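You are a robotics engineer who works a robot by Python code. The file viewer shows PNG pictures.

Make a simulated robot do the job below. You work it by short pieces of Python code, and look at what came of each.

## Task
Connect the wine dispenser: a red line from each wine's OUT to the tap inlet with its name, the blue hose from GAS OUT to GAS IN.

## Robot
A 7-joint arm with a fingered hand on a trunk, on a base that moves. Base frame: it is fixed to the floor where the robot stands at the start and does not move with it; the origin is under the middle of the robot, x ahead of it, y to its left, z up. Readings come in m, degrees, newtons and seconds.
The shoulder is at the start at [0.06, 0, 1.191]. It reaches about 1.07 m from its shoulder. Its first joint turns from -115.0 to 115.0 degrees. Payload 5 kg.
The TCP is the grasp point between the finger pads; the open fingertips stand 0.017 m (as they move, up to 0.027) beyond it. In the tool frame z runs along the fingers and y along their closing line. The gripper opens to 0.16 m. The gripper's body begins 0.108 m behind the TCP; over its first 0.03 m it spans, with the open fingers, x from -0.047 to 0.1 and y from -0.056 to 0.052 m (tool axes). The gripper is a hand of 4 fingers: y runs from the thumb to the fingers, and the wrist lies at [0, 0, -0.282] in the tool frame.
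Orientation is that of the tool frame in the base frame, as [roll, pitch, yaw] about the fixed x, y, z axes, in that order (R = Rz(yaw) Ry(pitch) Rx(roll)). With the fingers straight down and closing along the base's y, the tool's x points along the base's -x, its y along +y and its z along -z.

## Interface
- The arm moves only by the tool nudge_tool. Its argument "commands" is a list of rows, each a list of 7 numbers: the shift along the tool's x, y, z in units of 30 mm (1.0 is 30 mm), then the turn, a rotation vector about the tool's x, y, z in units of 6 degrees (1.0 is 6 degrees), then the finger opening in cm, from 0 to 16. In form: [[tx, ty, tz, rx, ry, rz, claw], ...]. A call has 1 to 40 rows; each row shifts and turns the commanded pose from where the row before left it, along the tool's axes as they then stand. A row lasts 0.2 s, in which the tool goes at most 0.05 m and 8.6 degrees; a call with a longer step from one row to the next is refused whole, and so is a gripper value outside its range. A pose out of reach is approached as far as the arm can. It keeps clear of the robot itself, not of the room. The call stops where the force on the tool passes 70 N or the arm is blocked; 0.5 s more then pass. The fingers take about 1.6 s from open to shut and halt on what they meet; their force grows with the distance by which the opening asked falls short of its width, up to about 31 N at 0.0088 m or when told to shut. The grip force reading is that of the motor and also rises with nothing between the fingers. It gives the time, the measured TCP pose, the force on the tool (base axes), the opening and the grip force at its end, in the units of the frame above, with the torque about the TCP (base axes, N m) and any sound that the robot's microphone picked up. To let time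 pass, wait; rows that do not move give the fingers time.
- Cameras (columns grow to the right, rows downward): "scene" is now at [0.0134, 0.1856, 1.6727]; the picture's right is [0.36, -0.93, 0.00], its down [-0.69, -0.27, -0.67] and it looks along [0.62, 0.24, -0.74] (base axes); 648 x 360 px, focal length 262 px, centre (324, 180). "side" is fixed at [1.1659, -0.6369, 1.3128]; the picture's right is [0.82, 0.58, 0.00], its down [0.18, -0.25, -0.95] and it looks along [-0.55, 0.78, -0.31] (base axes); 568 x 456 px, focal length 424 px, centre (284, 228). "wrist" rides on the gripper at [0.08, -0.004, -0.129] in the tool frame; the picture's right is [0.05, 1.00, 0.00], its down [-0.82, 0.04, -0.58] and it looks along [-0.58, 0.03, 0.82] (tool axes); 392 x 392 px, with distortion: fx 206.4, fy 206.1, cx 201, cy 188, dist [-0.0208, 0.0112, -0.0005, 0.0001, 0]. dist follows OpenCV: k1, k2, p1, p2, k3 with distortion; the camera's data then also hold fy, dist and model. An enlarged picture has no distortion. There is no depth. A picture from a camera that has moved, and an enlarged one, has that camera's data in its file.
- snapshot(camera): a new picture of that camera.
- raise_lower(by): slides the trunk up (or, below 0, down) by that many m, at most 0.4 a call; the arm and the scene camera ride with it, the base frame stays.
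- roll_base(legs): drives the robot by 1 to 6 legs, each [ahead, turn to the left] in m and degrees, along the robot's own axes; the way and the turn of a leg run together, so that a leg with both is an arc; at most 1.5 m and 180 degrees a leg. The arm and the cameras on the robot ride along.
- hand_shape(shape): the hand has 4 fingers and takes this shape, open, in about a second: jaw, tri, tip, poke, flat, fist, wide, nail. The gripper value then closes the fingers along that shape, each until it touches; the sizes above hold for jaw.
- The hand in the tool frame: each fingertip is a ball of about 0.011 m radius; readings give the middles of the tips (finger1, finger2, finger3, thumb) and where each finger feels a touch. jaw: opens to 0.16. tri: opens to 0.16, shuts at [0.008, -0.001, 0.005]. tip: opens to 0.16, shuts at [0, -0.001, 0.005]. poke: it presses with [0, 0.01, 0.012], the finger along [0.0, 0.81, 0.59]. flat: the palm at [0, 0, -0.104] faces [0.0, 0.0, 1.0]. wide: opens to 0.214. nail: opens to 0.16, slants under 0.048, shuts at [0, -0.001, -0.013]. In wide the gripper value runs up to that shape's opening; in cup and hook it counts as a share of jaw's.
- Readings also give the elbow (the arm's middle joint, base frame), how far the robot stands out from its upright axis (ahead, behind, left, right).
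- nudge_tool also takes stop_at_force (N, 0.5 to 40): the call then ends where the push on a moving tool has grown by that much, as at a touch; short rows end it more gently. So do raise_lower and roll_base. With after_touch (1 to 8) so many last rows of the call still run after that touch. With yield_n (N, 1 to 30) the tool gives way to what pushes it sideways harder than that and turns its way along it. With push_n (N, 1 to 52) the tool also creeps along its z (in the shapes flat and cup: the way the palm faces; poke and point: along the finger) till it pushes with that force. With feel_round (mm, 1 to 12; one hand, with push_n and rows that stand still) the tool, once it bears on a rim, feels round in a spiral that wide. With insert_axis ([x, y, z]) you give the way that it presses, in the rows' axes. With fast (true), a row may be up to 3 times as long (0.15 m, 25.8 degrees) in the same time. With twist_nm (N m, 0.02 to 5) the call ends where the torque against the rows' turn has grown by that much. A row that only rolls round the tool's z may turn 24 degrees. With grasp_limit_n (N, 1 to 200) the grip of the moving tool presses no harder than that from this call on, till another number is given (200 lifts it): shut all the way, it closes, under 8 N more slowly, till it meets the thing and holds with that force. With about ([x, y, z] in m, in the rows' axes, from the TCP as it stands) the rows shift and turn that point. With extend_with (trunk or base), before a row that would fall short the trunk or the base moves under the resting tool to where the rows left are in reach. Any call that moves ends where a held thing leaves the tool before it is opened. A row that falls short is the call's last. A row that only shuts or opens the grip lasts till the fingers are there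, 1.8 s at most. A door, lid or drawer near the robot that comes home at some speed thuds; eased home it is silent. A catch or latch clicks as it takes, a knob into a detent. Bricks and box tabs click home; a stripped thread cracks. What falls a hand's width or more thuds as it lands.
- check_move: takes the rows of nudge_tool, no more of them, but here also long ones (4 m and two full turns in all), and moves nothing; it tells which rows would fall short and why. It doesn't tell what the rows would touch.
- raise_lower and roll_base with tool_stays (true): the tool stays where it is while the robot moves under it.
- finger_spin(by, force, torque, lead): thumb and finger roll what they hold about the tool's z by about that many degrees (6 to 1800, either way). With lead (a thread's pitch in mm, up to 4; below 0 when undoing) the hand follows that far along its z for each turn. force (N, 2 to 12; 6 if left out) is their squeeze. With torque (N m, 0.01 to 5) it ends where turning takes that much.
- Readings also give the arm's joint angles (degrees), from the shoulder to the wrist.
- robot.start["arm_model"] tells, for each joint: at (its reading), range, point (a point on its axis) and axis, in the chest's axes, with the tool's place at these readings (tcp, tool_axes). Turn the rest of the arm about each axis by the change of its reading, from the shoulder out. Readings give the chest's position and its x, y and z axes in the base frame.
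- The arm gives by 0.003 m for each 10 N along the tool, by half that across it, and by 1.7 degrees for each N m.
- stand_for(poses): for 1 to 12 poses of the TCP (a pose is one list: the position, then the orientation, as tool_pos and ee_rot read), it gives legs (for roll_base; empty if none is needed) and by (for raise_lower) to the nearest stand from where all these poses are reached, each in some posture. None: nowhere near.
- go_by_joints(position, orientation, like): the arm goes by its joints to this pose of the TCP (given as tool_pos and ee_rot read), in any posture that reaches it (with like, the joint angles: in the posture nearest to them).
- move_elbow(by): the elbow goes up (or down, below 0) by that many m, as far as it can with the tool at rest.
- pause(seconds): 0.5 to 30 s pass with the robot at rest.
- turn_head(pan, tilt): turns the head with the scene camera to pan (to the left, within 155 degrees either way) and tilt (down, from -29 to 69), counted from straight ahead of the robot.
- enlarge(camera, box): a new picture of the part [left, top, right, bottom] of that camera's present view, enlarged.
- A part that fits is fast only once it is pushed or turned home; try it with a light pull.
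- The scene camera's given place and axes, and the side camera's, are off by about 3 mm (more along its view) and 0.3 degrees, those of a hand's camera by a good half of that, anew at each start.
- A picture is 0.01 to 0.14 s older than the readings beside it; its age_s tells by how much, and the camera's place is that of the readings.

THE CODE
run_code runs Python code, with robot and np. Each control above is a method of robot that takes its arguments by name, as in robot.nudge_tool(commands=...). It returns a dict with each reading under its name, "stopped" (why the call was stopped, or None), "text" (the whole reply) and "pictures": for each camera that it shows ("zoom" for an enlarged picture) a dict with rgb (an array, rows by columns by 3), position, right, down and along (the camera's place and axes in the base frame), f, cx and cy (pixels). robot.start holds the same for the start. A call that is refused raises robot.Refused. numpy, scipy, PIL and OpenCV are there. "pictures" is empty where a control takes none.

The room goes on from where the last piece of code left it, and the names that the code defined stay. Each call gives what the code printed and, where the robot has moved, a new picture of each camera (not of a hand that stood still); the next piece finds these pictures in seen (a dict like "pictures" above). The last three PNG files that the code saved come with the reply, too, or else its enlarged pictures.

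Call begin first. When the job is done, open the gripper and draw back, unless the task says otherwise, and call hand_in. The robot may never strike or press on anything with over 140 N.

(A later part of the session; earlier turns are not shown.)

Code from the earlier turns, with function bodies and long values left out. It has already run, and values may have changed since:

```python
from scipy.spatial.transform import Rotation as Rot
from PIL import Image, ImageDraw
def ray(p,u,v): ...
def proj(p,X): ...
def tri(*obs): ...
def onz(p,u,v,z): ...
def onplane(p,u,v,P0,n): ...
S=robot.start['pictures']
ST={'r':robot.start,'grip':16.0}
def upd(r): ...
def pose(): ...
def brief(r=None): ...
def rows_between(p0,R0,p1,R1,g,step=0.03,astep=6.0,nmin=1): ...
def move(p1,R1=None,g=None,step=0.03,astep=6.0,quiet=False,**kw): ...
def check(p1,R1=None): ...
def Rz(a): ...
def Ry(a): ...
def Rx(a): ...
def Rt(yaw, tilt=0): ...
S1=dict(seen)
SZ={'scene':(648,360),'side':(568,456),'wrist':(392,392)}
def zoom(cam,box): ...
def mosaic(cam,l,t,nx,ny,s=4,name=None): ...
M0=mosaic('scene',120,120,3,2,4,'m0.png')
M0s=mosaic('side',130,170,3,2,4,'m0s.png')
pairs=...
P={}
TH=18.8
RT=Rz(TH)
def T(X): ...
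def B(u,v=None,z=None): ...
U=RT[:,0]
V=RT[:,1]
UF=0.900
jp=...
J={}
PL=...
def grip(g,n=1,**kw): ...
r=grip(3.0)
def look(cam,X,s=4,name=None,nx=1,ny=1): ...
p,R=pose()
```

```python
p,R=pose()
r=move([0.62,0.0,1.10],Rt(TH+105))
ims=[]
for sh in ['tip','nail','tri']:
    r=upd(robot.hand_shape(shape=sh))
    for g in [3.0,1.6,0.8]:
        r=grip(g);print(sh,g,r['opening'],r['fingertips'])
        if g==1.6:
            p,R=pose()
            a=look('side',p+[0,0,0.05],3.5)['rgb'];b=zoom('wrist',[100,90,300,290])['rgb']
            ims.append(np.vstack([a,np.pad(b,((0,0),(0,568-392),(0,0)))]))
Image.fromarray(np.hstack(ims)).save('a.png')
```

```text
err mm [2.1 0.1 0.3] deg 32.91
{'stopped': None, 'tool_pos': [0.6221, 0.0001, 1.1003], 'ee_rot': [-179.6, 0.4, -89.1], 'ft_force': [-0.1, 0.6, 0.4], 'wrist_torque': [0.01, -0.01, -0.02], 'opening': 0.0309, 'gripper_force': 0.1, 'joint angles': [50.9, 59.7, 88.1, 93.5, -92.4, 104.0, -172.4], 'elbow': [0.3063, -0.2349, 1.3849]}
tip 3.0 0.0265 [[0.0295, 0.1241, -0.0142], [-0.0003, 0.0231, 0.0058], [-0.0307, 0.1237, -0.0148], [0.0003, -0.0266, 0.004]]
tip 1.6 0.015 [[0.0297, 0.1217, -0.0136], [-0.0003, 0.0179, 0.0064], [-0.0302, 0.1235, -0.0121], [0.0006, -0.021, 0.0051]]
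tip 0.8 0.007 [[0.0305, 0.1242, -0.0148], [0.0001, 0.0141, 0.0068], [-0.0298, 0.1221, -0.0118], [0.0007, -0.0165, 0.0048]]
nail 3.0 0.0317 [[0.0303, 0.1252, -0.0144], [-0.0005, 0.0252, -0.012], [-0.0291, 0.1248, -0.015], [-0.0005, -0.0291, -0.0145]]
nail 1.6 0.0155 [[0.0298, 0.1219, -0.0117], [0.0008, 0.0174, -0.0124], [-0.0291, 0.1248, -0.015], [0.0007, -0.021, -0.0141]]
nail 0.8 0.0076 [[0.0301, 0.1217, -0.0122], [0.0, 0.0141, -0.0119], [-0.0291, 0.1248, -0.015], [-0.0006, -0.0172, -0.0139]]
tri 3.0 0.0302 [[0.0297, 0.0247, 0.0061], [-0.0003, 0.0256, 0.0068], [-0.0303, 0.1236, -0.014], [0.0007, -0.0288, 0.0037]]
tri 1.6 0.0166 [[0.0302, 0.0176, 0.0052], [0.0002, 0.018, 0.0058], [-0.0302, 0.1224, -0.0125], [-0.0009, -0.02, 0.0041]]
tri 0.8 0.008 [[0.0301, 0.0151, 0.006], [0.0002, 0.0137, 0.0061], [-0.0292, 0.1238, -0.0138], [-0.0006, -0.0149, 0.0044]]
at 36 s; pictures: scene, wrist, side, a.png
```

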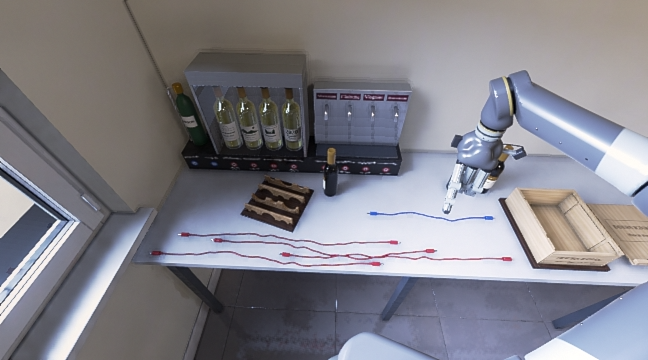

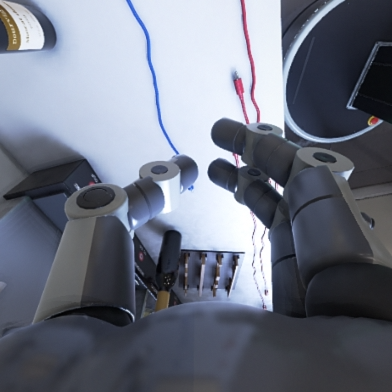

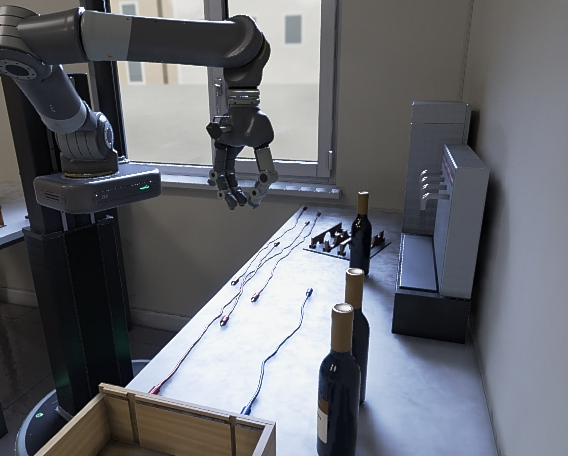

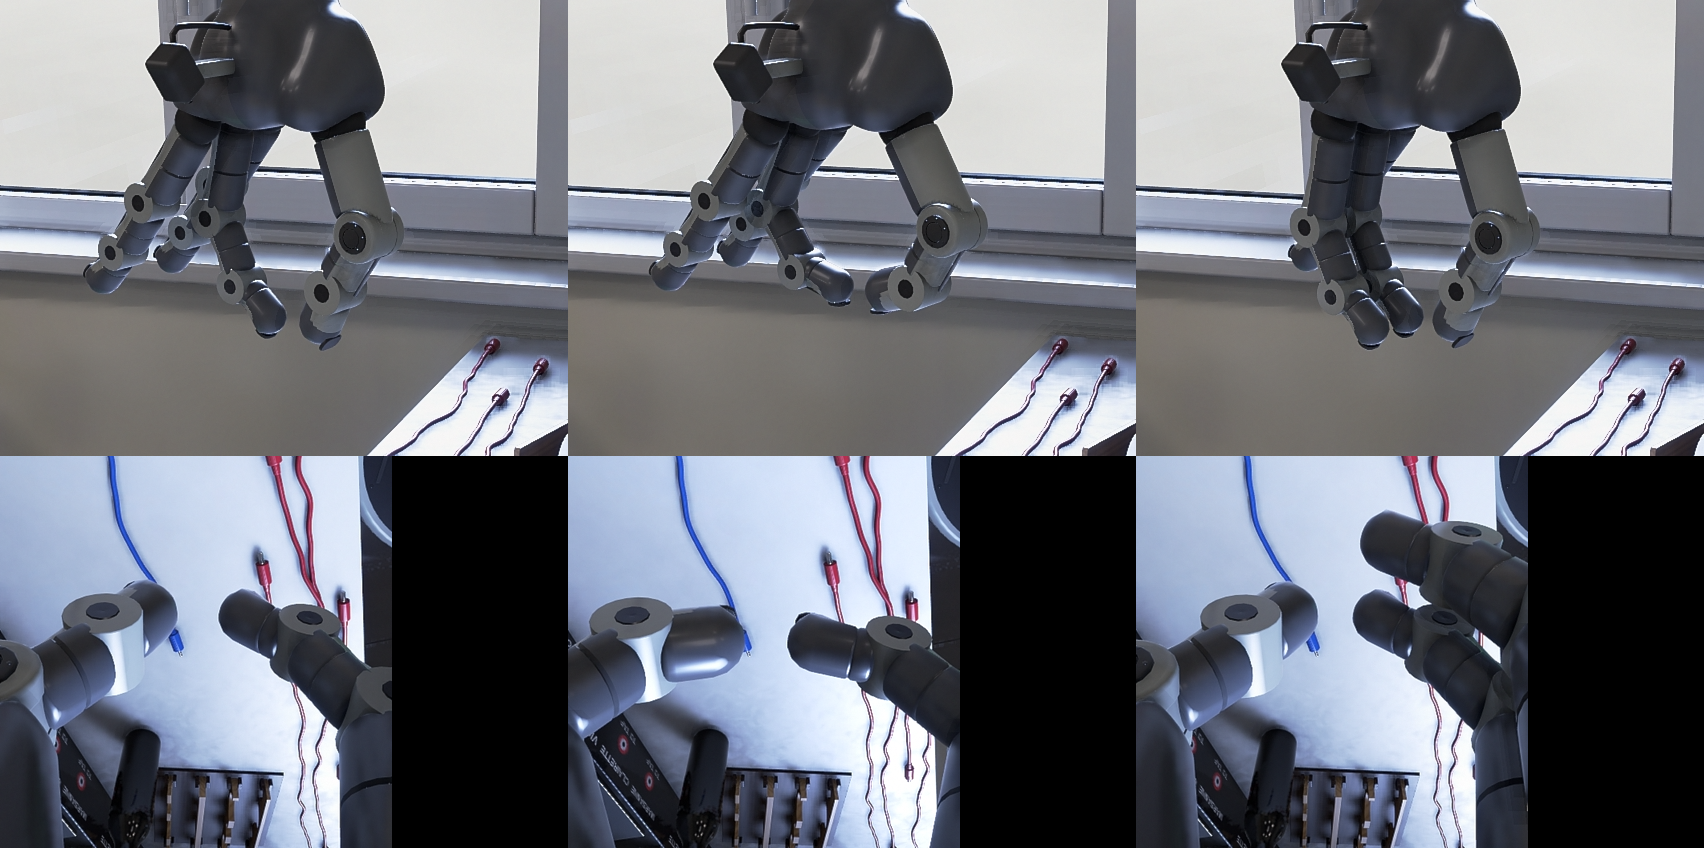

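```python
AM=robot.start['arm_model']
Q0=np.array(AM['at']);AX=np.array(AM['axis']);AX/=np.linalg.norm(AX,axis=1)[:,None];PT=np.array(AM['point']);RNG=np.array(AM['range'])
TA=np.array(AM['tool_axes']).T
def chest(r=None):
    r=r or ST['r'];return np.array(r['chest position']),np.array(r['chest axes']).T
def fk(q,ch=None,full=False):
    c,C=ch or chest()
    R=C.copy();t=c.copy();pts=[];axs=[]
    for i in range(7):
        pts.append(R@PT[i]+t);axs.append(R@AX[i])
        Ri=Rot.from_rotvec(AX[i]*np.radians(q[i]-Q0[i])).as_matrix()
        t=t+R@(PT[i]-Ri@PT[i]);R=R@Ri
    p=R@np.array(AM['tcp'])+t;Rr=R@TA
    return (p,Rr,np.array(pts),np.array(axs)) if full else (p,Rr)
q=ST['r']['joint angles'];p,R=fk(q);print(p,pose()[0],Rot.from_matrix(R).as_euler('xyz',degrees=True),ST['r']['ee_rot'],ST['r']['chest axes'])
def ik(p1,R1,q,ch=None,it=60,up=0.3):
    q=np.array(q,float)
    for k in range(it):
        p,R,pts,axs=fk(q,ch,True)
        e=np.r_[p1-p,0.3*Rot.from_matrix(R1@R.T).as_rotvec()]
        Jm=np.vstack([np.cross(axs,p-pts).T,0.3*axs.T])
        Jp=Jm.T@np.linalg.inv(Jm@Jm.T+1e-5*np.eye(6))
        g=np.zeros(7);g[2]=-up*np.radians(q[2])*(k<it-8)
        dq=Jp@e+(np.eye(7)-Jp@Jm)@g
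        m=np.abs(dq).max()
        if m>0.2:dq*=0.2/m
        q=np.clip(q+np.degrees(dq),RNG[:,0],RNG[:,1])
    p,R=fk(q,ch)
    return q,np.linalg.norm(p1-p),np.degrees(np.linalg.norm(Rot.from_matrix(R1@R.T).as_rotvec()))
def Rg(psi,al=0,rho=0):
    return Rz(TH+psi)@Rx(-rho)@Ry(-al)@np.diag([1.,-1,-1])
def chestT(u,v,hd,z=1.191):
    return B(u,v,z),Rz(TH+hd)
seed=[0,30,0,90,-30,80,30]
for ch,lab in [(chestT(0,0,-18.8),'now'),(chestT(0.08,0.3,0),'left')]:
  print(lab)
  for nm,(X,Rr) in dict(GO=(B(.88,.797,.84),Rg(0,40,-5)),VO=(B(.88,.615,.84),Rg(0,40)),CO=(B(.88,.346,.84),Rg(0,40)),RT=(B(.88,-.066,.84),Rg(0,40)),bL=(B(.682,0,.815),Rg(90,40,4)),bR=(B(.682,-.45,.815),Rg(-90,40,4)),AL=(B(.554,.713,.815),Rg(90,40,4)),AR=(B(.554,-.064,.815),Rg(-90,40,4)),CR=(B(.51,-.45,.815),Rg(-90,40,4)),back=(B(.55,.6,.815),Rg(-170,40,4)),bot=(B(.79,.176,1.0),Rg(0,0)),botS=(B(.79,.176,.92),Rg(0,70))).items():
    q,e,a=ik(X,Rr,seed,ch);print(nm,np.round(q),round(e,3),round(a,1))
```

```text
[0.6226 0.0016 1.1008] [0.622  0.0004 1.1004] [-179.7204    0.4448  -89.0111] [-179.7, 0.4, -89.1] [[1.0, 0.0, -0.0001], [0.0, 1.0, 0.0], [0.0001, 0.0, 1.0]]
now
GO [-69.  88.  -5.  16. -30.  55. 130.] 0.245 12.4
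VO [-65.  89.  -9.  19. -32.  52. 132.] 0.128 7.3
CO [-49.  78.  -1.  45. -49.  32. 144.] 0.0 0.0
RT [-12.  63.   5.  77.   8.  -0.  76.] 0.0 0.0
bL [ -4.  64.   0.  79.  31.  66. -70.] 0.0 0.0
bR [ -6.  72. -16.  63. -50.  49. 172.] 0.0 4.5
AL [-67.  79.   1.  45.  39.  35.   1.] 0.0 0.0
AR [-72.  72. -50. 102.   7.  47. 172.] 0.0 0.5
CR [-24.  67. -42. 102. -13.  14. 172.] 0.0 0.1
back [-58.  88.  35.  23. -41. 111. -84.] 0.124 11.8
bot [-34.  64.   0.  37. -28.  94.  77.] 0.0 0.0
botS [-41.  56.   0. 105.  44. -62.  98.] 0.0 0.0
left
GO [-41.  77.  -1.  46. -54.  35. 159.] 0.0 0.0
VO [-45.  65. -24.  78. -29.   8. 154.] 0.0 0.0
CO [ -5.  55.  -1.  97.  17. -14.  84.] 0.0 0.0
RT [35. 66.  3. 71. 59. 24. -8.] 0.0 0.0
bL [ 42.  76.   0.  54.   2.  95. -86.] 0.0 0.0
bR [ 43.  93. -16.  18. -34.  54. 136.] 0.03 2.0
AL [  7.  64.  43. 114. -10.  -4.  21.] 0.0 0.0
AR [-16.  66. -45. 114.  -4.   9. 172.] 0.0 0.0
CR [ 52.  71.  -7.  63. -61.  27. 166.] 0.0 0.0
back [ -28.   69.    0.   68.  -15.   97. -110.] 0.0 0.0
bot [ 11.  44.  -0.  75. -20.  71.  59.] 0.0 0.0
botS [ 19.  51.   1. 123.   3. -76. 113.] 0.0 0.0
at 36 s; pictures: none, as the robot has not moved
```

```python
poses=dict(GO=(B(.88,.797,.84),Rg(0,40,-5)),VO=(B(.88,.615,.84),Rg(0,40)),CO=(B(.88,.346,.84),Rg(0,40)),RT=(B(.88,-.066,.84),Rg(0,40)),bL=(B(.682,0,.815),Rg(90,40,4)),AL=(B(.554,.713,.815),Rg(90,40,4)),AR=(B(.554,-.064,.815),Rg(-90,40,4)),BR=(B(.53,-.19,.815),Rg(-90,40,4)),CR=(B(.51,-.35,.815),Rg(-90,40,4)),back=(B(.55,.6,.815),Rg(-170,40,4)),bot=(B(.79,.176,1.0),Rg(0,0)))
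for ch,lab in [(chestT(0.06,0.33,0,0.95),'z.95'),(chestT(0.06,0.33,0,0.85),'z.85'),(chestT(0.06,0.33,0,1.05),'z1.05')]:
  print(lab)
  for nm,(X,Rr) in poses.items():
    q,e,a=ik(X,Rr,[0,20,0,90,-30,80,50],ch);print(nm,np.round(q),round(e,3),round(a,1))
print('sill',T(tri((M0,150,370),(M0s,838,85))[0]),tri((M0,150,370),(M0s,838,85))[1])
M1=mosaic('scene',90,120,1,2,4,'a.png')
M1s=mosaic('side',260,150,1,1,4,'b.png')
```

```text
z.95
GO [-38.  56.  -0.  50. -43.  49. 134.] 0.0 0.0
VO [-26.  41.  -0.  79. -45.  33. 135.] 0.0 0.0
CO [-2. 32. -0. 94. -8. 16. 91.] 0.0 0.0
RT [34. 50.  0. 62. 24. 45. 22.] 0.0 0.0
bL [ 43.  62.   0.  44. -13. 125. -90.] 0.0 0.0
AL [-26.  21.   0. 118.  53.  44. -39.] 0.0 0.0
AR [ 14.  25. -13. 112. -65.  48. 172.] 0.0 8.6
BR [ 37.  30.  -2. 103. -70.  44. 172.] 0.0 0.9
CR [ 51.  42.  -0.  80. -59.  42. 151.] 0.0 0.0
back [ -25.   47.    0.   71.  -30.  124. -122.] 0.0 0.0
bot [ 13.  45.  -0.  38. -41. 120.  36.] 0.0 0.0
z.85
GO [-38.  54.  -0.  40. -42.  62. 122.] 0.0 0.0
VO [-26.  36.  -0.  72. -39.  44. 121.] 0.0 0.0
CO [ -2.  26.  -0.  88. -10.  30.  86.] 0.0 0.0
RT [34. 46.  0. 54. 14. 57. 27.] 0.0 0.0
bL [ 43.  60.   0.  33. -24. 144. -96.] 0.0 0.0
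AL [-26.  12.   0. 113.  37.  53. -24.] 0.0 0.0
AR [ 25.  16.  -0. 107. -66.  62. 166.] 0.0 0.0
BR [ 39.  22.  -0.  98. -62.  54. 156.] 0.0 0.0
CR [ 51.  37.  -0.  75. -53.  52. 137.] 0.0 0.0
back [ -25.   42.    0.   66.  -43.  143. -132.] 0.0 0.0
bot [ 11.  50.  11.  14. -64. 142.  24.] 0.045 6.2
z1.05
GO [-38.  63.  -0.  53. -47.  39. 145.] 0.0 0.0
VO [-27.  49.  -2.  81. -55.  24. 153.] 0.0 0.0
CO [-3. 41. -2. 96. -3.  3. 93.] 0.0 0.0
RT [34. 57.  0. 65. 34. 36. 14.] 0.0 0.0
bL [ 43.  68.   0.  46.  -7. 113. -88.] 0.0 0.0
AL [-26.  32.   0. 119.  71.  40. -59.] 0.0 0.0
AR [-11.  46. -45. 113. -29.  24. 172.] 0.0 0.6
BR [ 13.  45. -34. 104. -43.  22. 172.] 0.0 1.4
CR [ 50.  51.  -1.  81. -68.  35. 167.] 0.0 0.0
back [ -25.   55.    0.   73.  -23.  111. -116.] 0.0 0.0
bot [ 13.  43.  -0.  56. -29.  97.  48.] 0.0 0.0
sill [0.6122 0.8135 0.8823] [0.0121, 0.0121]
at 36 s; pictures: a.png, b.png
```

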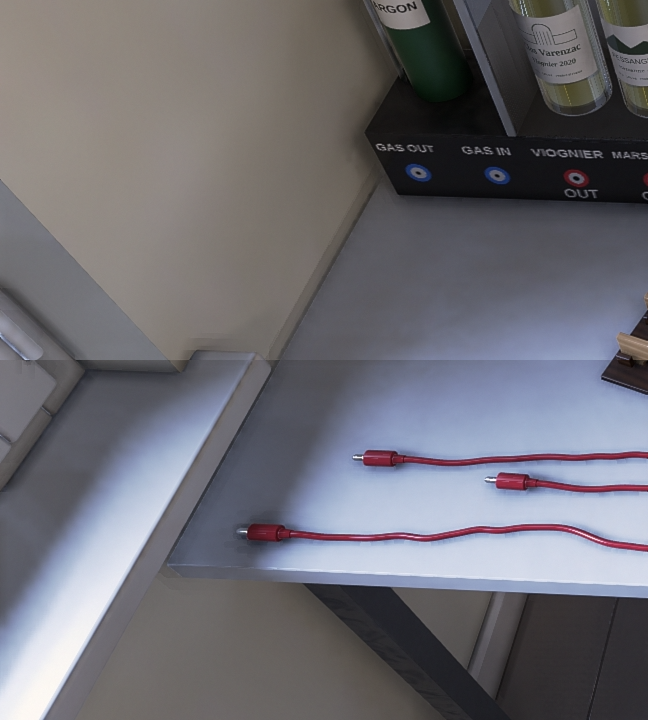

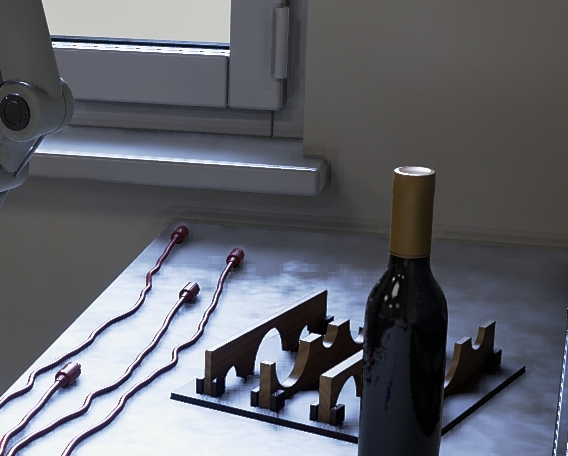

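```python
for k,o in dict(sillfront=((M1,254,352),(M1s,321,168)),sillwall=((M1,195,351),(M1s,325,157)),reveal=((M1,183,371),(M1s,303,156)),slat1L=((M0,498,333),(M1s,327,290)),slat1R=((M0,692,399),(M1s,210,352)),slat4L=((M0,578,221),(M1s,495,321)),rackBL=((M0,585,236),(M1s,526,367))).items():
    X,e=tri(*o);print(k,T(X),e)
r=upd(robot.hand_shape(shape='tri'))
r=move(B(0.58,-0.15,1.16))
for ps in [230,185,140,95,50,0]:
    r=move(B(0.58,-0.15,1.16),Rg(ps,0),quiet=True);print(ps,r['joint angles'],r['elbow'])
```

```text
sillfront [0.6203 0.83   0.8824] [0.0023, 0.0023]
sillwall [0.6169 0.8834 0.8835] [0.0012, 0.0012]
reveal [0.593  0.8813 0.8842] [0.0003, 0.0003]
slat1L [0.6812 0.5117 0.8455] [0.0004, 0.0004]
slat1R [0.615  0.3122 0.8452] [0.001, 0.001]
slat4L [0.8354 0.4632 0.8451] [0.0001, 0.0001]
rackBL [0.8612 0.4693 0.7995] [0.0051, 0.0051]
err mm [1.9 0.4 0.4] deg 0.14
{'stopped': None, 'tool_pos': [0.5993, 0.0453, 1.1604], 'ee_rot': [-179.6, 0.3, -89.1], 'ft_force': [0.7, 0.2, 0.2], 'wrist_torque': [0.04, -0.01, 0.03], 'opening': 0.0928, 'gripper_force': 0.0, 'joint angles': [49.1, 54.1, 92.2, 93.0, -89.0, 108.7, -171.2], 'elbow': [0.2953, -0.2095, 1.4179]}
230 [49.2, 53.7, 91.8, 93.1, -88.4, 108.7, -149.1] [0.2945, -0.2078, 1.4213]
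185 [48.8, 53.9, 91.9, 92.9, -89.1, 109.4, -104.4] [0.2921, -0.2108, 1.4159]
140 [48.5, 53.1, 91.0, 92.4, -88.2, 108.9, -59.8] [0.2965, -0.2025, 1.4208]
95 [49.5, 53.3, 92.1, 93.6, -88.0, 108.4, -13.7] [0.2947, -0.2086, 1.4227]
50 [48.8, 52.6, 90.8, 92.9, -87.1, 107.8, 30.5] [0.2898, -0.206, 1.4234]
0 [49.1, 52.5, 90.5, 93.1, -86.8, 107.6, 80.8] [0.292, -0.2061, 1.4273]
at 50 s; pictures: scene, wrist, side
```

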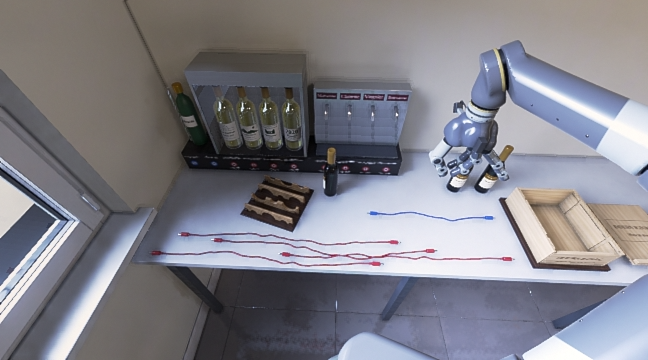

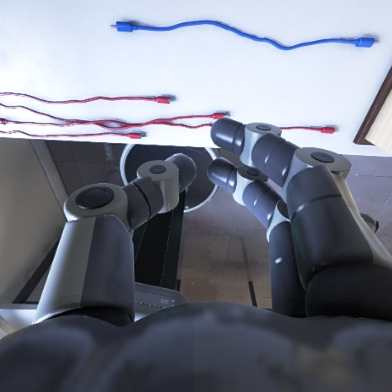

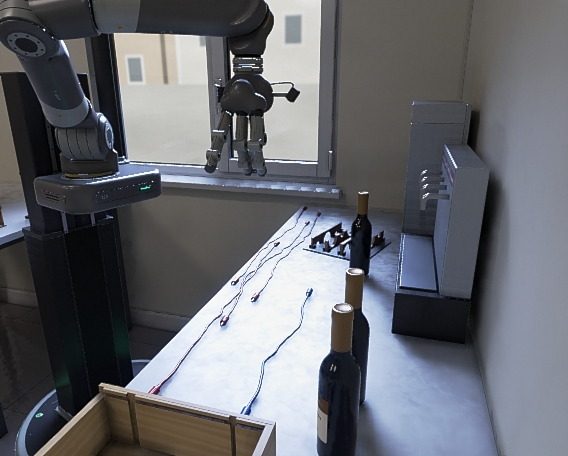

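```python
for i in range(2):
    r=upd(robot.move_elbow(by=0.15));brief()
r=upd(robot.hand_shape(shape='jaw'));ST['grip']=16
r=move(B(0.60,0.0,1.10),Rg(0,0))
W=look('wrist',B(0.5,0.08,0.805),6,'a.png',3,1)
```

```text
{'stopped': None, 'tool_pos': [0.5964, 0.0425, 1.1583], 'ee_rot': [-179.9, 0.2, 18.8], 'ft_force': [-0.3, 0.9, -0.2], 'wrist_torque': [-0.01, 0.01, 0.0], 'opening': 0.0073, 'gripper_force': 0.1, 'joint angles': [21.8, 20.9, 33.3, 92.9, -35.7, 82.9, 61.4], 'elbow': [0.224, -0.0404, 1.5373]}
{'stopped': None, 'tool_pos': [0.5962, 0.043, 1.1583], 'ee_rot': [-179.9, 0.2, 18.8], 'ft_force': [-0.4, 0.1, 0.7], 'wrist_torque': [-0.03, -0.02, 0.03], 'opening': 0.0073, 'gripper_force': 0.1, 'joint angles': [1.2, 18.4, 7.1, 93.1, -25.6, 81.6, 54.2], 'elbow': [0.2211, 0.0003, 1.5437]}
err mm [1.4 1.5 0.8] deg 0.3
{'stopped': None, 'tool_pos': [0.5694, 0.1949, 1.1008], 'ee_rot': [-179.8, 0.2, 18.7], 'ft_force': [-0.6, -0.5, -1.3], 'wrist_torque': [-0.02, -0.03, 0.0], 'opening': 0.1594, 'gripper_force': 0.1, 'joint angles': [-12.4, 22.3, 10.8, 96.6, -24.7, 72.6, 75.7], 'elbow': [0.2389, 0.0437, 1.5326]}
at 57 s; pictures: scene, wrist, side, a.png
```

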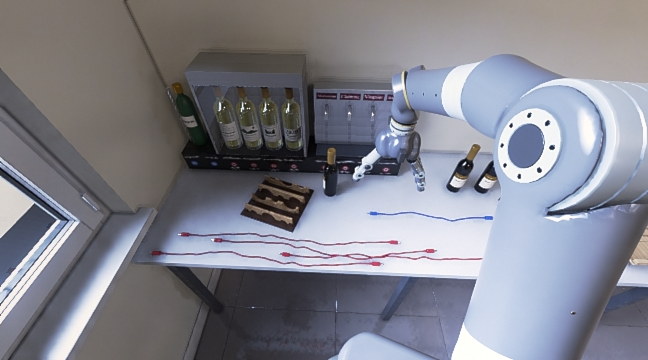

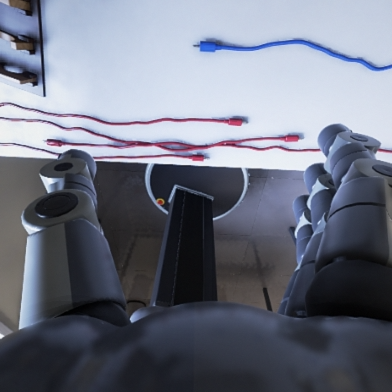

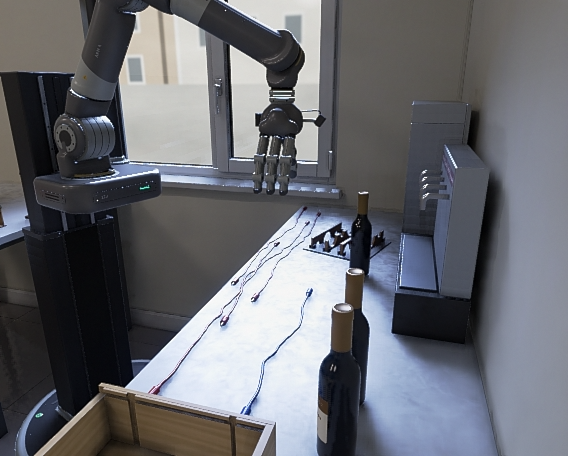

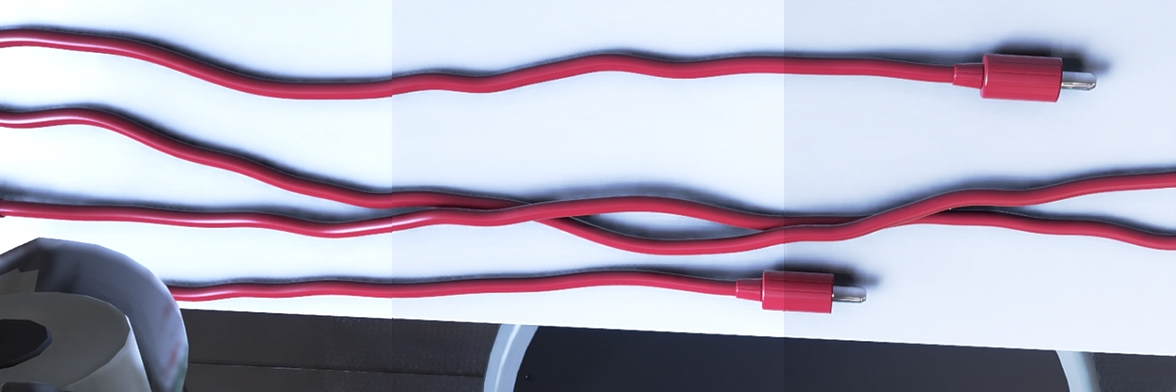

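```python
ims=[];AROUND=[]
for pan,tilt in [(100,55),(155,45),(-120,45),(-50,45)]:
    r=upd(robot.turn_head(pan=pan,tilt=tilt));p=robot.snapshot(camera='scene')['pictures']['scene'];AROUND.append(p);ims.append(p['rgb'])
Image.fromarray(np.vstack([np.hstack(ims[:2]),np.hstack(ims[2:])])).save('a.png')
r=upd(robot.turn_head(pan=21.4,tilt=47.9))
BOT0=look('scene',B(0.787,0.176,0.92),4,'b.png')
```

```text
at 68 s; pictures: scene, wrist, side, a.png, b.png
```

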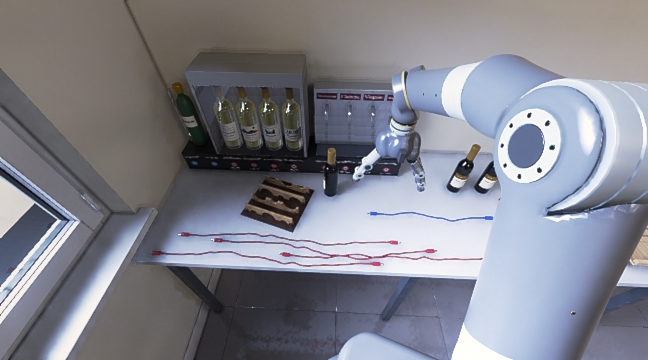

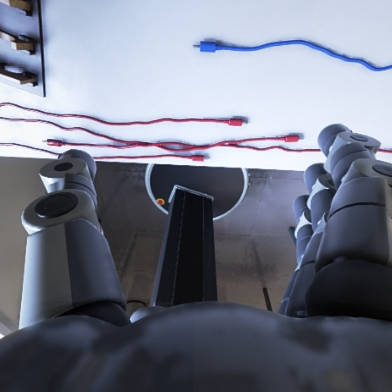

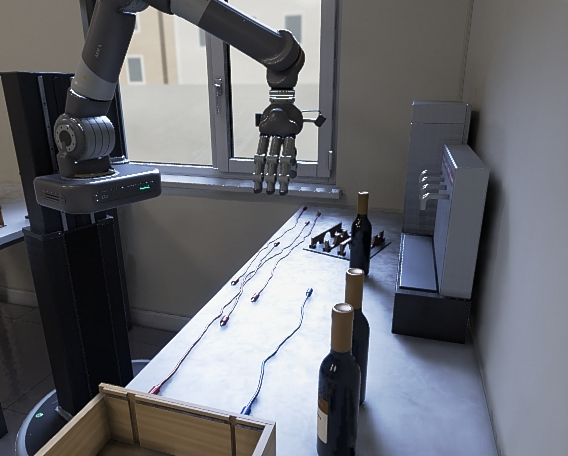

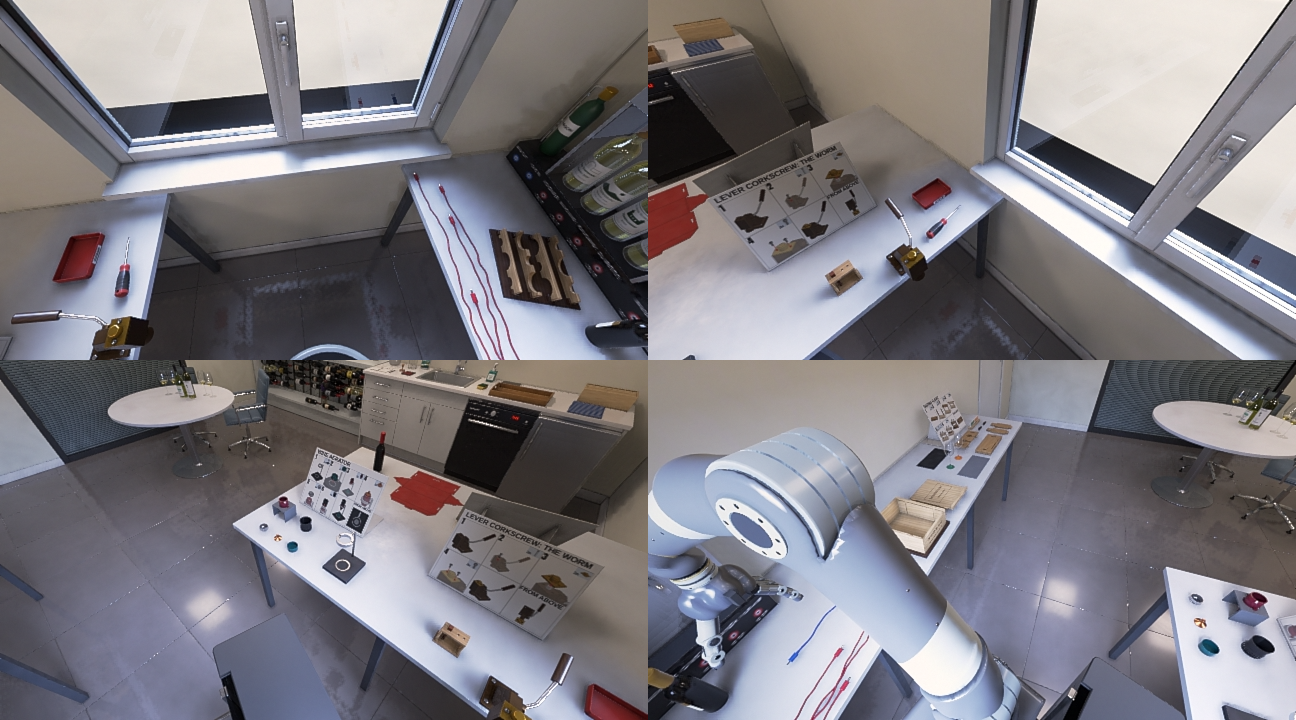

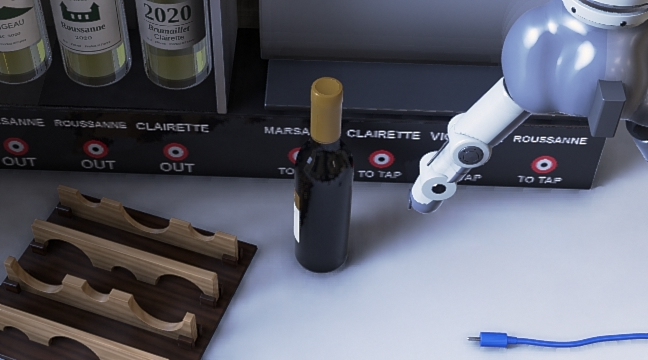

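```python
A=AROUND
for k,(i,u,v) in dict(e1=(0,168,195),e2=(0,150,310),e3=(1,1005-648,197),e4=(1,805-648,358),e5=(2,233,163),e6=(2,440,330)).items():print(k,T(onz(A[i],u,v,0.80)))
print('corkscrew',T(onz(A[0],152,330,0.9)),T(onz(A[0],152,330,1.0)),T(onz(A[1],926-648,268,0.9)),T(onz(A[1],926-648,268,1.0)))
print(tri((A[0],135,333),(S1['side'],0,215)))
print('leg',T(onz(S['scene'],384,320,0)),T(onz(S['scene'],218,310,0)),T(onz(M0,1130,625,0.77)))
print(ST['r']['stands out'])
```

```text
e1 [-0.5081  0.8579  0.8   ]
e2 [-0.4879  0.4475  0.8   ]
e3 [-0.5135  0.865   0.8   ]
e4 [-0.5121  0.0033  0.8   ]
e5 [-0.5142 -0.8892  0.8   ]
e6 [-0.4766  0.2194  0.8   ]
corkscrew [-0.4157  0.3744  0.9   ] [-0.3606  0.3567  1.    ] [-0.4415  0.3896  0.9   ] [-0.393   0.3684  1.    ]
(array([-0.6628,  0.1204,  0.8088]), [0.0946, 0.0946])
leg [ 0.5041 -0.1576  0.    ] [0.5139 0.8208 0.    ] [ 0.4479 -0.0858  0.77  ]
[0.672, 0.302, 0.345, 0.345]
at 68 s; pictures: none, as the robot has not moved
```

```python
r=upd(robot.roll_base(legs=[[0,18.6],[0.07,0]],tool_stays=True));brief();print(r['robot x, y, heading'])
def poseT():
    p,R=pose();return T(p),RT.T@R
def tp(X,R,off):  # TCP position so that tool-frame point 'off' is at X
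    return np.array(X)-R@np.array(off)
PIN=np.array([0,-0.001,0.005])
def sim(p1,R1,n=12):
    p0,R0=pose();q=np.array(ST['r']['joint angles']);rv=Rot.from_matrix(R0.T@R1).as_rotvec()
    for i in range(1,n+1):
        q,e,a=ik(p0+(p1-p0)*i/n,R0@Rot.from_rotvec(rv*i/n).as_matrix(),q,it=8,up=0)
    print('sim',np.round(q),round(e,4),round(a,1))
Rb=Rg(0,28)
tgt=tp(B(0.765,0.176,1.10),Rb,PIN)
sim(tgt,Rb);check(tgt,Rb)
r=move(tgt,Rb,g=9)
W=look('wrist',B(0.787,0.176,1.03),3,'a.png');Sd=look('side',B(0.787,0.176,1.05),5,'b.png');Sc=look('scene',B(0.787,0.176,1.03),5,'c.png')
```

```text
{'stopped': None, 'tool_pos': [0.5645, 0.1959, 1.0998], 'ee_rot': [-179.9, 0.0, 19.0], 'ft_force': [-0.5, -0.2, -0.5], 'wrist_torque': [0.03, -0.05, 0.0], 'opening': 0.1594, 'gripper_force': 0.1, 'joint angles': [0.3, 12.0, 1.8, 110.9, -18.8, 67.0, 72.4], 'elbow': [0.234, 0.0782, 1.5605]}
[0.0677, 0.0201, 18.1]
sim [-19.  22.   1. 101. -27.  37. 113.] 0.0 0.0
every row is in reach
fingertips at the last pose, as now bent (base frame): [[0.724, 0.335, 1.113], [0.699, 0.325, 1.099], [0.674, 0.317, 1.085], [0.639, 0.499, 1.1]]
err mm [ 2.3 -2.  -1.6] deg 0.14
{'stopped': None, 'tool_pos': [0.6679, 0.4094, 1.1028], 'ee_rot': [179.9, -28.1, 18.9], 'ft_force': [0.0, -0.3, -0.9], 'wrist_torque': [0.04, -0.01, 0.02], 'opening': 0.0889, 'gripper_force': 0.1, 'joint angles': [-20.1, 22.1, -0.1, 101.3, -26.9, 36.1, 113.0], 'elbow': [0.2631, 0.1537, 1.5335]}
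at 75 s; pictures: scene, wrist, side, a.png, b.png, c.png
```

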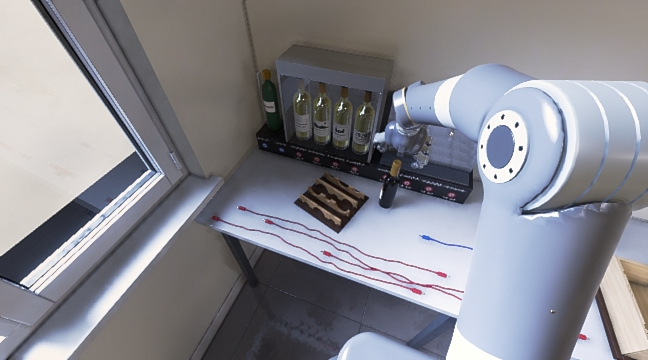

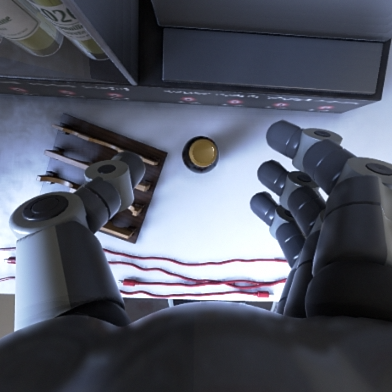

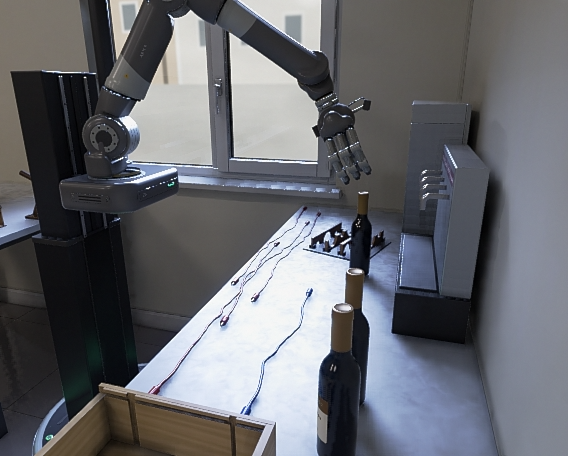

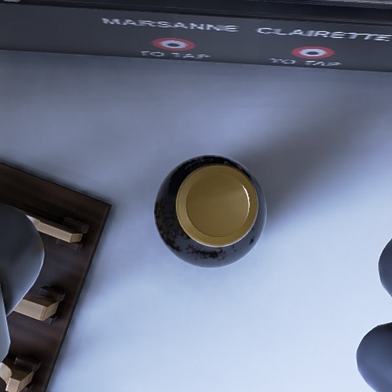

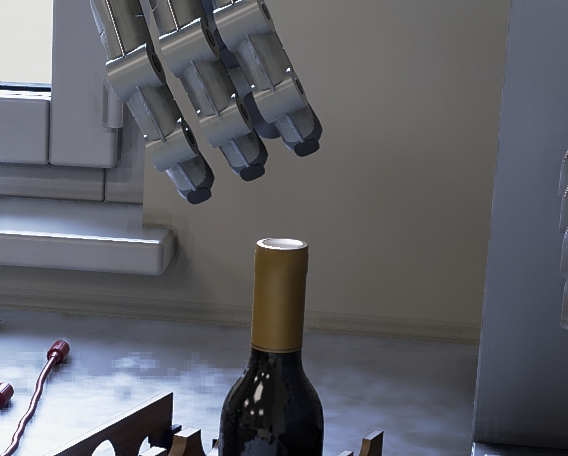

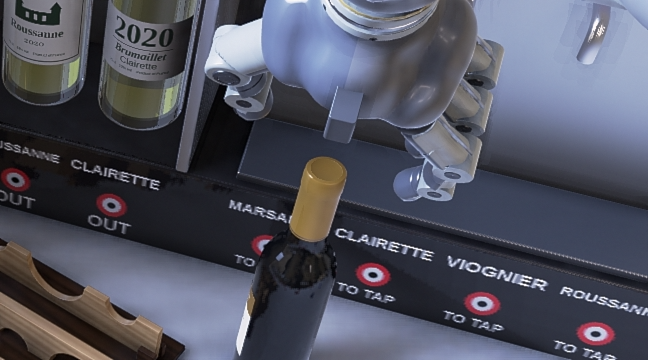

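```python
X,e=tri((W,217,205),(Sd,282,244),(Sc,326,168));print(T(X),e)
print(T(onz(W,217,205,1.041)),T(onz(W,177,205,1.041)),T(onz(W,258,205,1.041)),T(onz(W,210,211,0.95)))
print('neck low',T(onplane(Sd,277,351,X,V)))
BOT=T(onz(W,217,205,1.041))
tgt=tp(B(BOT[0],BOT[1],1.07),Rb,PIN);r=move(tgt,Rb,g=7,step=0.015)
tgt=tp(B(BOT[0],BOT[1],1.016),Rb,PIN);r=move(tgt,Rb,g=7,step=0.01,stop_at_force=5)
r=move(tgt,Rb)
W=look('wrist',B(BOT[0],BOT[1],1.02),2,'a.png');Sd=look('side',B(0.787,0.176,1.02),5,'b.png')
print(ST['r']['fingertips'])
p,R=pose();print('neck in tool',R.T@(onz(W,*proj(W,B(BOT[0],BOT[1],1.041)),1.041)-p))
```

```text
[0.7854 0.173  1.0423] [0.0045, 0.0014, 0.0042]
[0.7838 0.1687 1.041 ] [0.7832 0.1824 1.041 ] [0.7845 0.1546 1.041 ] [0.7848 0.1687 0.95  ]
neck low [0.7875 0.173  0.9808]
err mm [-0.7  0.8 -0.1] deg 0.14
{'stopped': None, 'tool_pos': [0.685, 0.4114, 1.0743], 'ee_rot': [179.9, -28.1, 18.9], 'ft_force': [-0.1, 0.5, -0.1], 'wrist_torque': [-0.02, -0.01, 0.02], 'opening': 0.0694, 'gripper_force': 0.0, 'joint angles': [-19.4, 26.1, -0.5, 99.7, -26.1, 33.1, 113.4], 'elbow': [0.2859, 0.1646, 1.5208]}
err mm [-0.  -0.1 -0. ] deg 0.14
{'stopped': None, 'tool_pos': [0.6857, 0.4105, 1.0204], 'ee_rot': [179.9, -28.1, 18.9], 'ft_force': [1.3, 0.6, -0.6], 'wrist_torque': [0.03, 0.02, -0.02], 'opening': 0.0694, 'gripper_force': 0.0, 'joint angles': [-21.3, 30.5, -2.9, 101.8, -25.8, 25.6, 118.1], 'elbow': [0.3019, 0.1814, 1.5044]}
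err mm [ 0.3 -0.2 -0. ] deg 0.37
{'stopped': None, 'tool_pos': [0.686, 0.4104, 1.0204], 'ee_rot': [-179.7, -27.8, 18.5], 'ft_force': [0.5, 0.2, 0.4], 'wrist_torque': [-0.01, -0.01, -0.02], 'opening': 0.0694, 'gripper_force': 0.1, 'joint angles': [-20.5, 30.4, -2.2, 101.7, -25.2, 25.6, 117.4], 'elbow': [0.3041, 0.1834, 1.5068]}
[[0.0306, 0.0455, 0.0068], [0.0003, 0.046, 0.0055], [-0.0302, 0.0452, 0.0067], [-0.0003, -0.0474, 0.0033]]
neck in tool [ 0.0115 -0.0014 -0.0172]
at 80 s; pictures: scene, wrist, side, a.png, b.png
```

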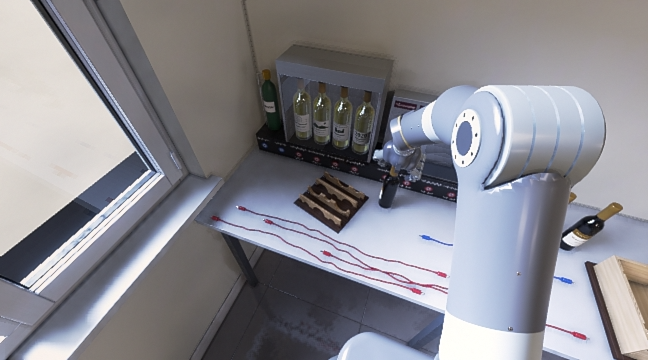

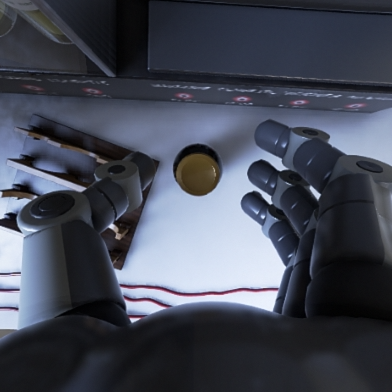

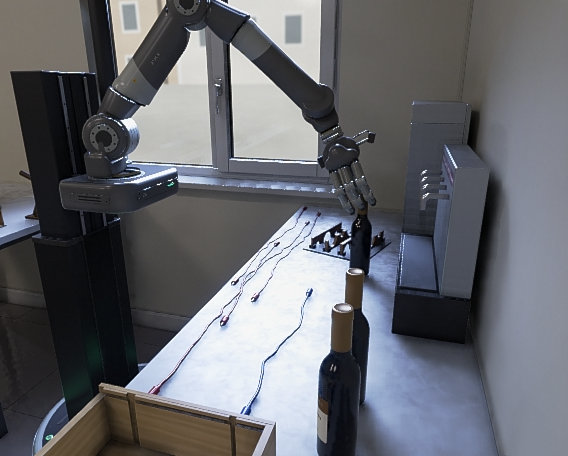

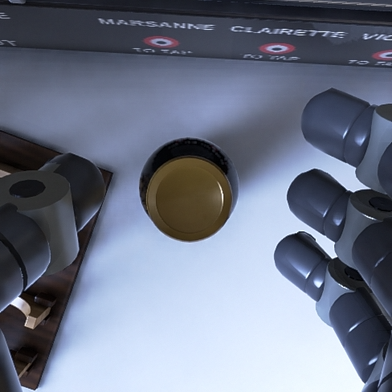

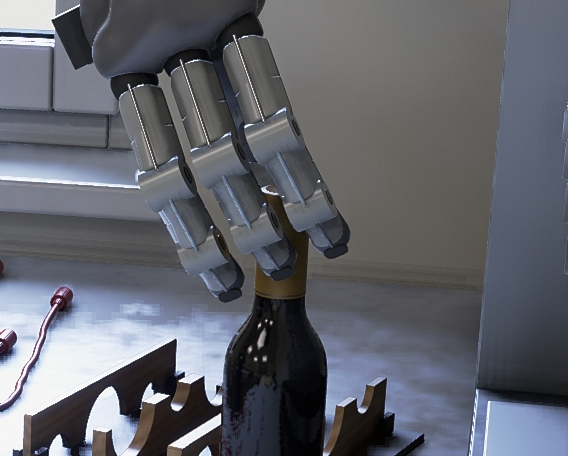

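```python
BOT=T(onz(W,189,198,1.041));print(BOT)
tgt=tp(B(BOT[0],BOT[1],1.016),Rb,PIN);r=move(tgt,Rb,g=4.5)
r=grip(0,grasp_limit_n=6);print(r['text'])
r=grip(0,grasp_limit_n=200);r=grip(0,2);print(r['text'])
GB=pose()
W=look('wrist',B(BOT[0],BOT[1],1.02),2,'a.png');Sd=look('side',B(0.787,0.176,0.95),3,'b.png')
```

```text
[0.7842 0.1714 1.041 ]
err mm [0.2 1.1 0.9] deg 0.2
{'stopped': None, 'tool_pos': [0.6854, 0.4144, 1.0213], 'ee_rot': [179.8, -28.0, 18.8], 'ft_force': [-0.2, 0.2, -0.4], 'wrist_torque': [0.05, 0.02, -0.02], 'opening': 0.0501, 'gripper_force': 0.1, 'joint angles': [-21.5, 30.6, -3.0, 101.5, -25.8, 25.8, 118.2], 'elbow': [0.3, 0.1852, 1.5029]}
time_s: 82.3
tool_pos: [0.6852, 0.4148, 1.0213]
ee_rot: [179.8, -28.0, 18.9]
ft_force: [-0.1, -0.3, -0.5]
mean force: [-0.05, 0.22, 0.22]
wrist_torque: [0.0, -0.02, -0.01]
opening: 0.0187
gripper_force: 0.0
shape: jaw
fingertips: [[0.0301, 0.0117, 0.0071], [-0.0003, 0.0238, 0.0073], [-0.0295, 0.0141, 0.0058], [-0.0004, -0.0265, 0.0045]]
touch: [-, -, -, [-0.0018, -0.0148, 0.0042]]
joint angles: [-21.6, 30.6, -3.0, 101.5, -25.8, 25.8, 118.2]
elbow: [0.3, 0.1852, 1.5029]
joints allow a turn about the tool's z of: [130.0, -310.0]
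trunk travel left (down, up): [-0.8, 0.19]
robot x, y, heading: [0.0676, 0.0201, 18.1]
stands out: [0.757, 0.302, 0.345, 0.345]
chest position: [0.0646, 0.0211, 1.1901]
chest axes: [[0.951, 0.3093, -0.0001], [-0.3093, 0.951, -0.0001], [0.0, 0.0001, 1.0]]
head pan, tilt: [21.4, 47.9]
time_s: 84.7
tool_pos: [0.6858, 0.4143, 1.0211]
ee_rot: [179.5, -27.9, 19.0]
ft_force: [0.4, -0.4, -0.4]
mean force: [-0.06, -0.47, -0.03]
wrist_torque: [-0.14, -0.05, -0.02]
opening: 0.0117
gripper_force: 31.4
shape: jaw
fingertips: [[0.0299, -0.0048, 0.0012], [-0.0003, 0.0285, 0.0071], [-0.0302, -0.0054, 0.0], [-0.0003, -0.0167, 0.0021]]
touch: [[0.0211, 0.0114, -0.0103], [-0.0012, 0.0196, 0.006], -, [-0.0016, -0.0085, 0.0014]]
joint angles: [-21.8, 30.7, -3.2, 101.4, -26.1, 26.1, 118.2]
elbow: [0.3033, 0.1892, 1.504]
joints allow a turn about the tool's z of: [130.0, -310.0]
trunk travel left (down, up): [-0.8, 0.19]
robot x, y, heading: [0.0676, 0.0201, 18.1]
stands out: [0.755, 0.302, 0.345, 0.345]
chest position: [0.0647, 0.0221, 1.1914]
chest axes: [[0.951, 0.3093, -0.0004], [-0.3093, 0.951, -0.0002], [0.0003, 0.0003, 1.0]]
head pan, tilt: [21.4, 47.9]
at 85 s; pictures: scene, wrist, side, a.png, b.png
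```

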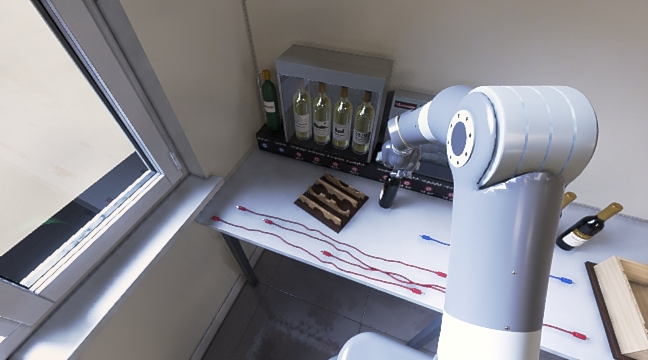

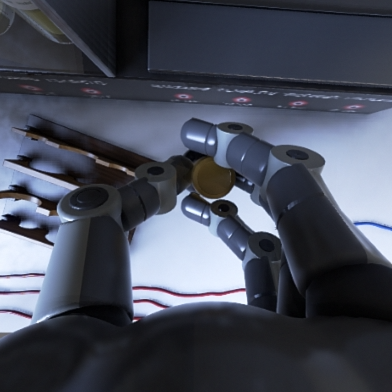

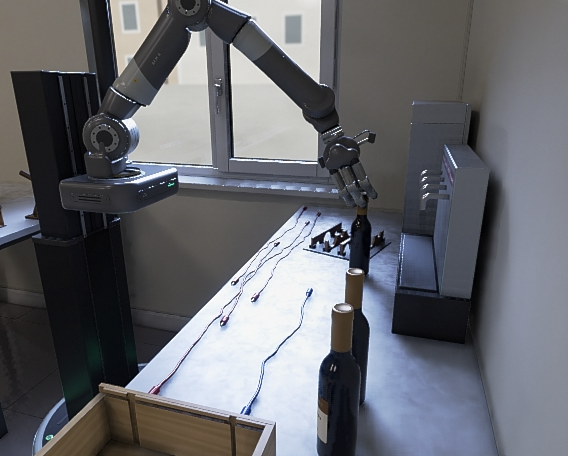

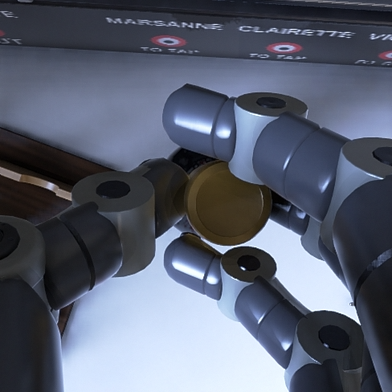

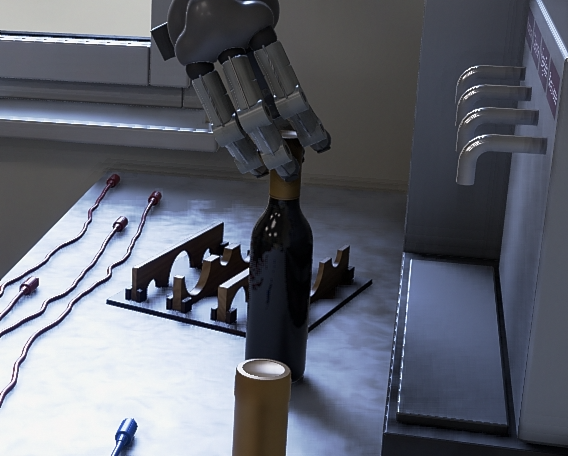

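```python
p,R=pose()
r=move(p+0.006*V,Rb,step=0.003)
r=move(p+0.006*V+[0,0,0.015],Rb,step=0.004)
r=upd(robot.pause(seconds=1));print(r['text'])
W=look('wrist',B(BOT[0],BOT[1],1.03),2,'a.png');Sd=look('side',B(0.787,0.176,0.95),3,'b.png');Sc=look('scene',B(0.787,0.176,0.93),5,'c.png')
```

```text
err mm [-0.4 -0.2 -0.4] deg 0.4
{'stopped': None, 'tool_pos': [0.6835, 0.4198, 1.0207], 'ee_rot': [-180.0, -27.6, 18.8], 'ft_force': [0.7, -0.1, 0.1], 'wrist_torque': [-0.09, -0.04, 0.0], 'opening': 0.0107, 'gripper_force': 30.9, 'joint angles': [-22.0, 30.9, -2.9, 100.9, -25.8, 26.6, 118.2], 'elbow': [0.3, 0.1896, 1.5023]}
err mm [-1.2  0.4  0.9] deg 0.53
{'stopped': None, 'tool_pos': [0.6827, 0.4204, 1.037], 'ee_rot': [-179.8, -28.5, 18.7], 'ft_force': [-0.5, 0.3, -6.4], 'wrist_torque': [0.02, 0.01, -0.02], 'opening': 0.0094, 'gripper_force': 31.2, 'joint angles': [-22.1, 29.3, -3.0, 101.2, -25.6, 27.2, 117.7], 'elbow': [0.2955, 0.1829, 1.5087]}
time_s: 88.8
tool_pos: [0.6827, 0.4204, 1.037]
ee_rot: [-179.7, -28.5, 18.7]
ft_force: [0.4, -0.5, -7.3]
mean force: [-0.03, 0.15, -7.0]
wrist_torque: [0.0, 0.02, 0.01]
opening: 0.0083
gripper_force: 30.8
shape: jaw
fingertips: [[0.0299, -0.0065, 0.0011], [-0.0004, 0.0274, 0.0068], [-0.0298, -0.0074, -0.0007], [0.0004, -0.017, 0.003]]
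touch: [[0.0215, 0.0091, -0.0111], [-0.0009, 0.0197, 0.0067], -, [-0.0018, -0.0076, 0.0034]]
joint angles: [-22.1, 29.3, -2.9, 101.2, -25.6, 27.2, 117.7]
elbow: [0.2955, 0.1829, 1.5087]
trunk travel left (down, up): [-0.8, 0.19]
robot x, y, heading: [0.0676, 0.0201, 18.1]
stands out: [0.755, 0.302, 0.345, 0.345]
chest position: [0.0648, 0.0223, 1.1914]
chest axes: [[0.951, 0.3093, -0.0006], [-0.3093, 0.951, -0.0003], [0.0005, 0.0004, 1.0]]
head pan, tilt: [21.4, 47.9]
at 89 s; pictures: scene, wrist, side, a.png, b.png, c.png
```

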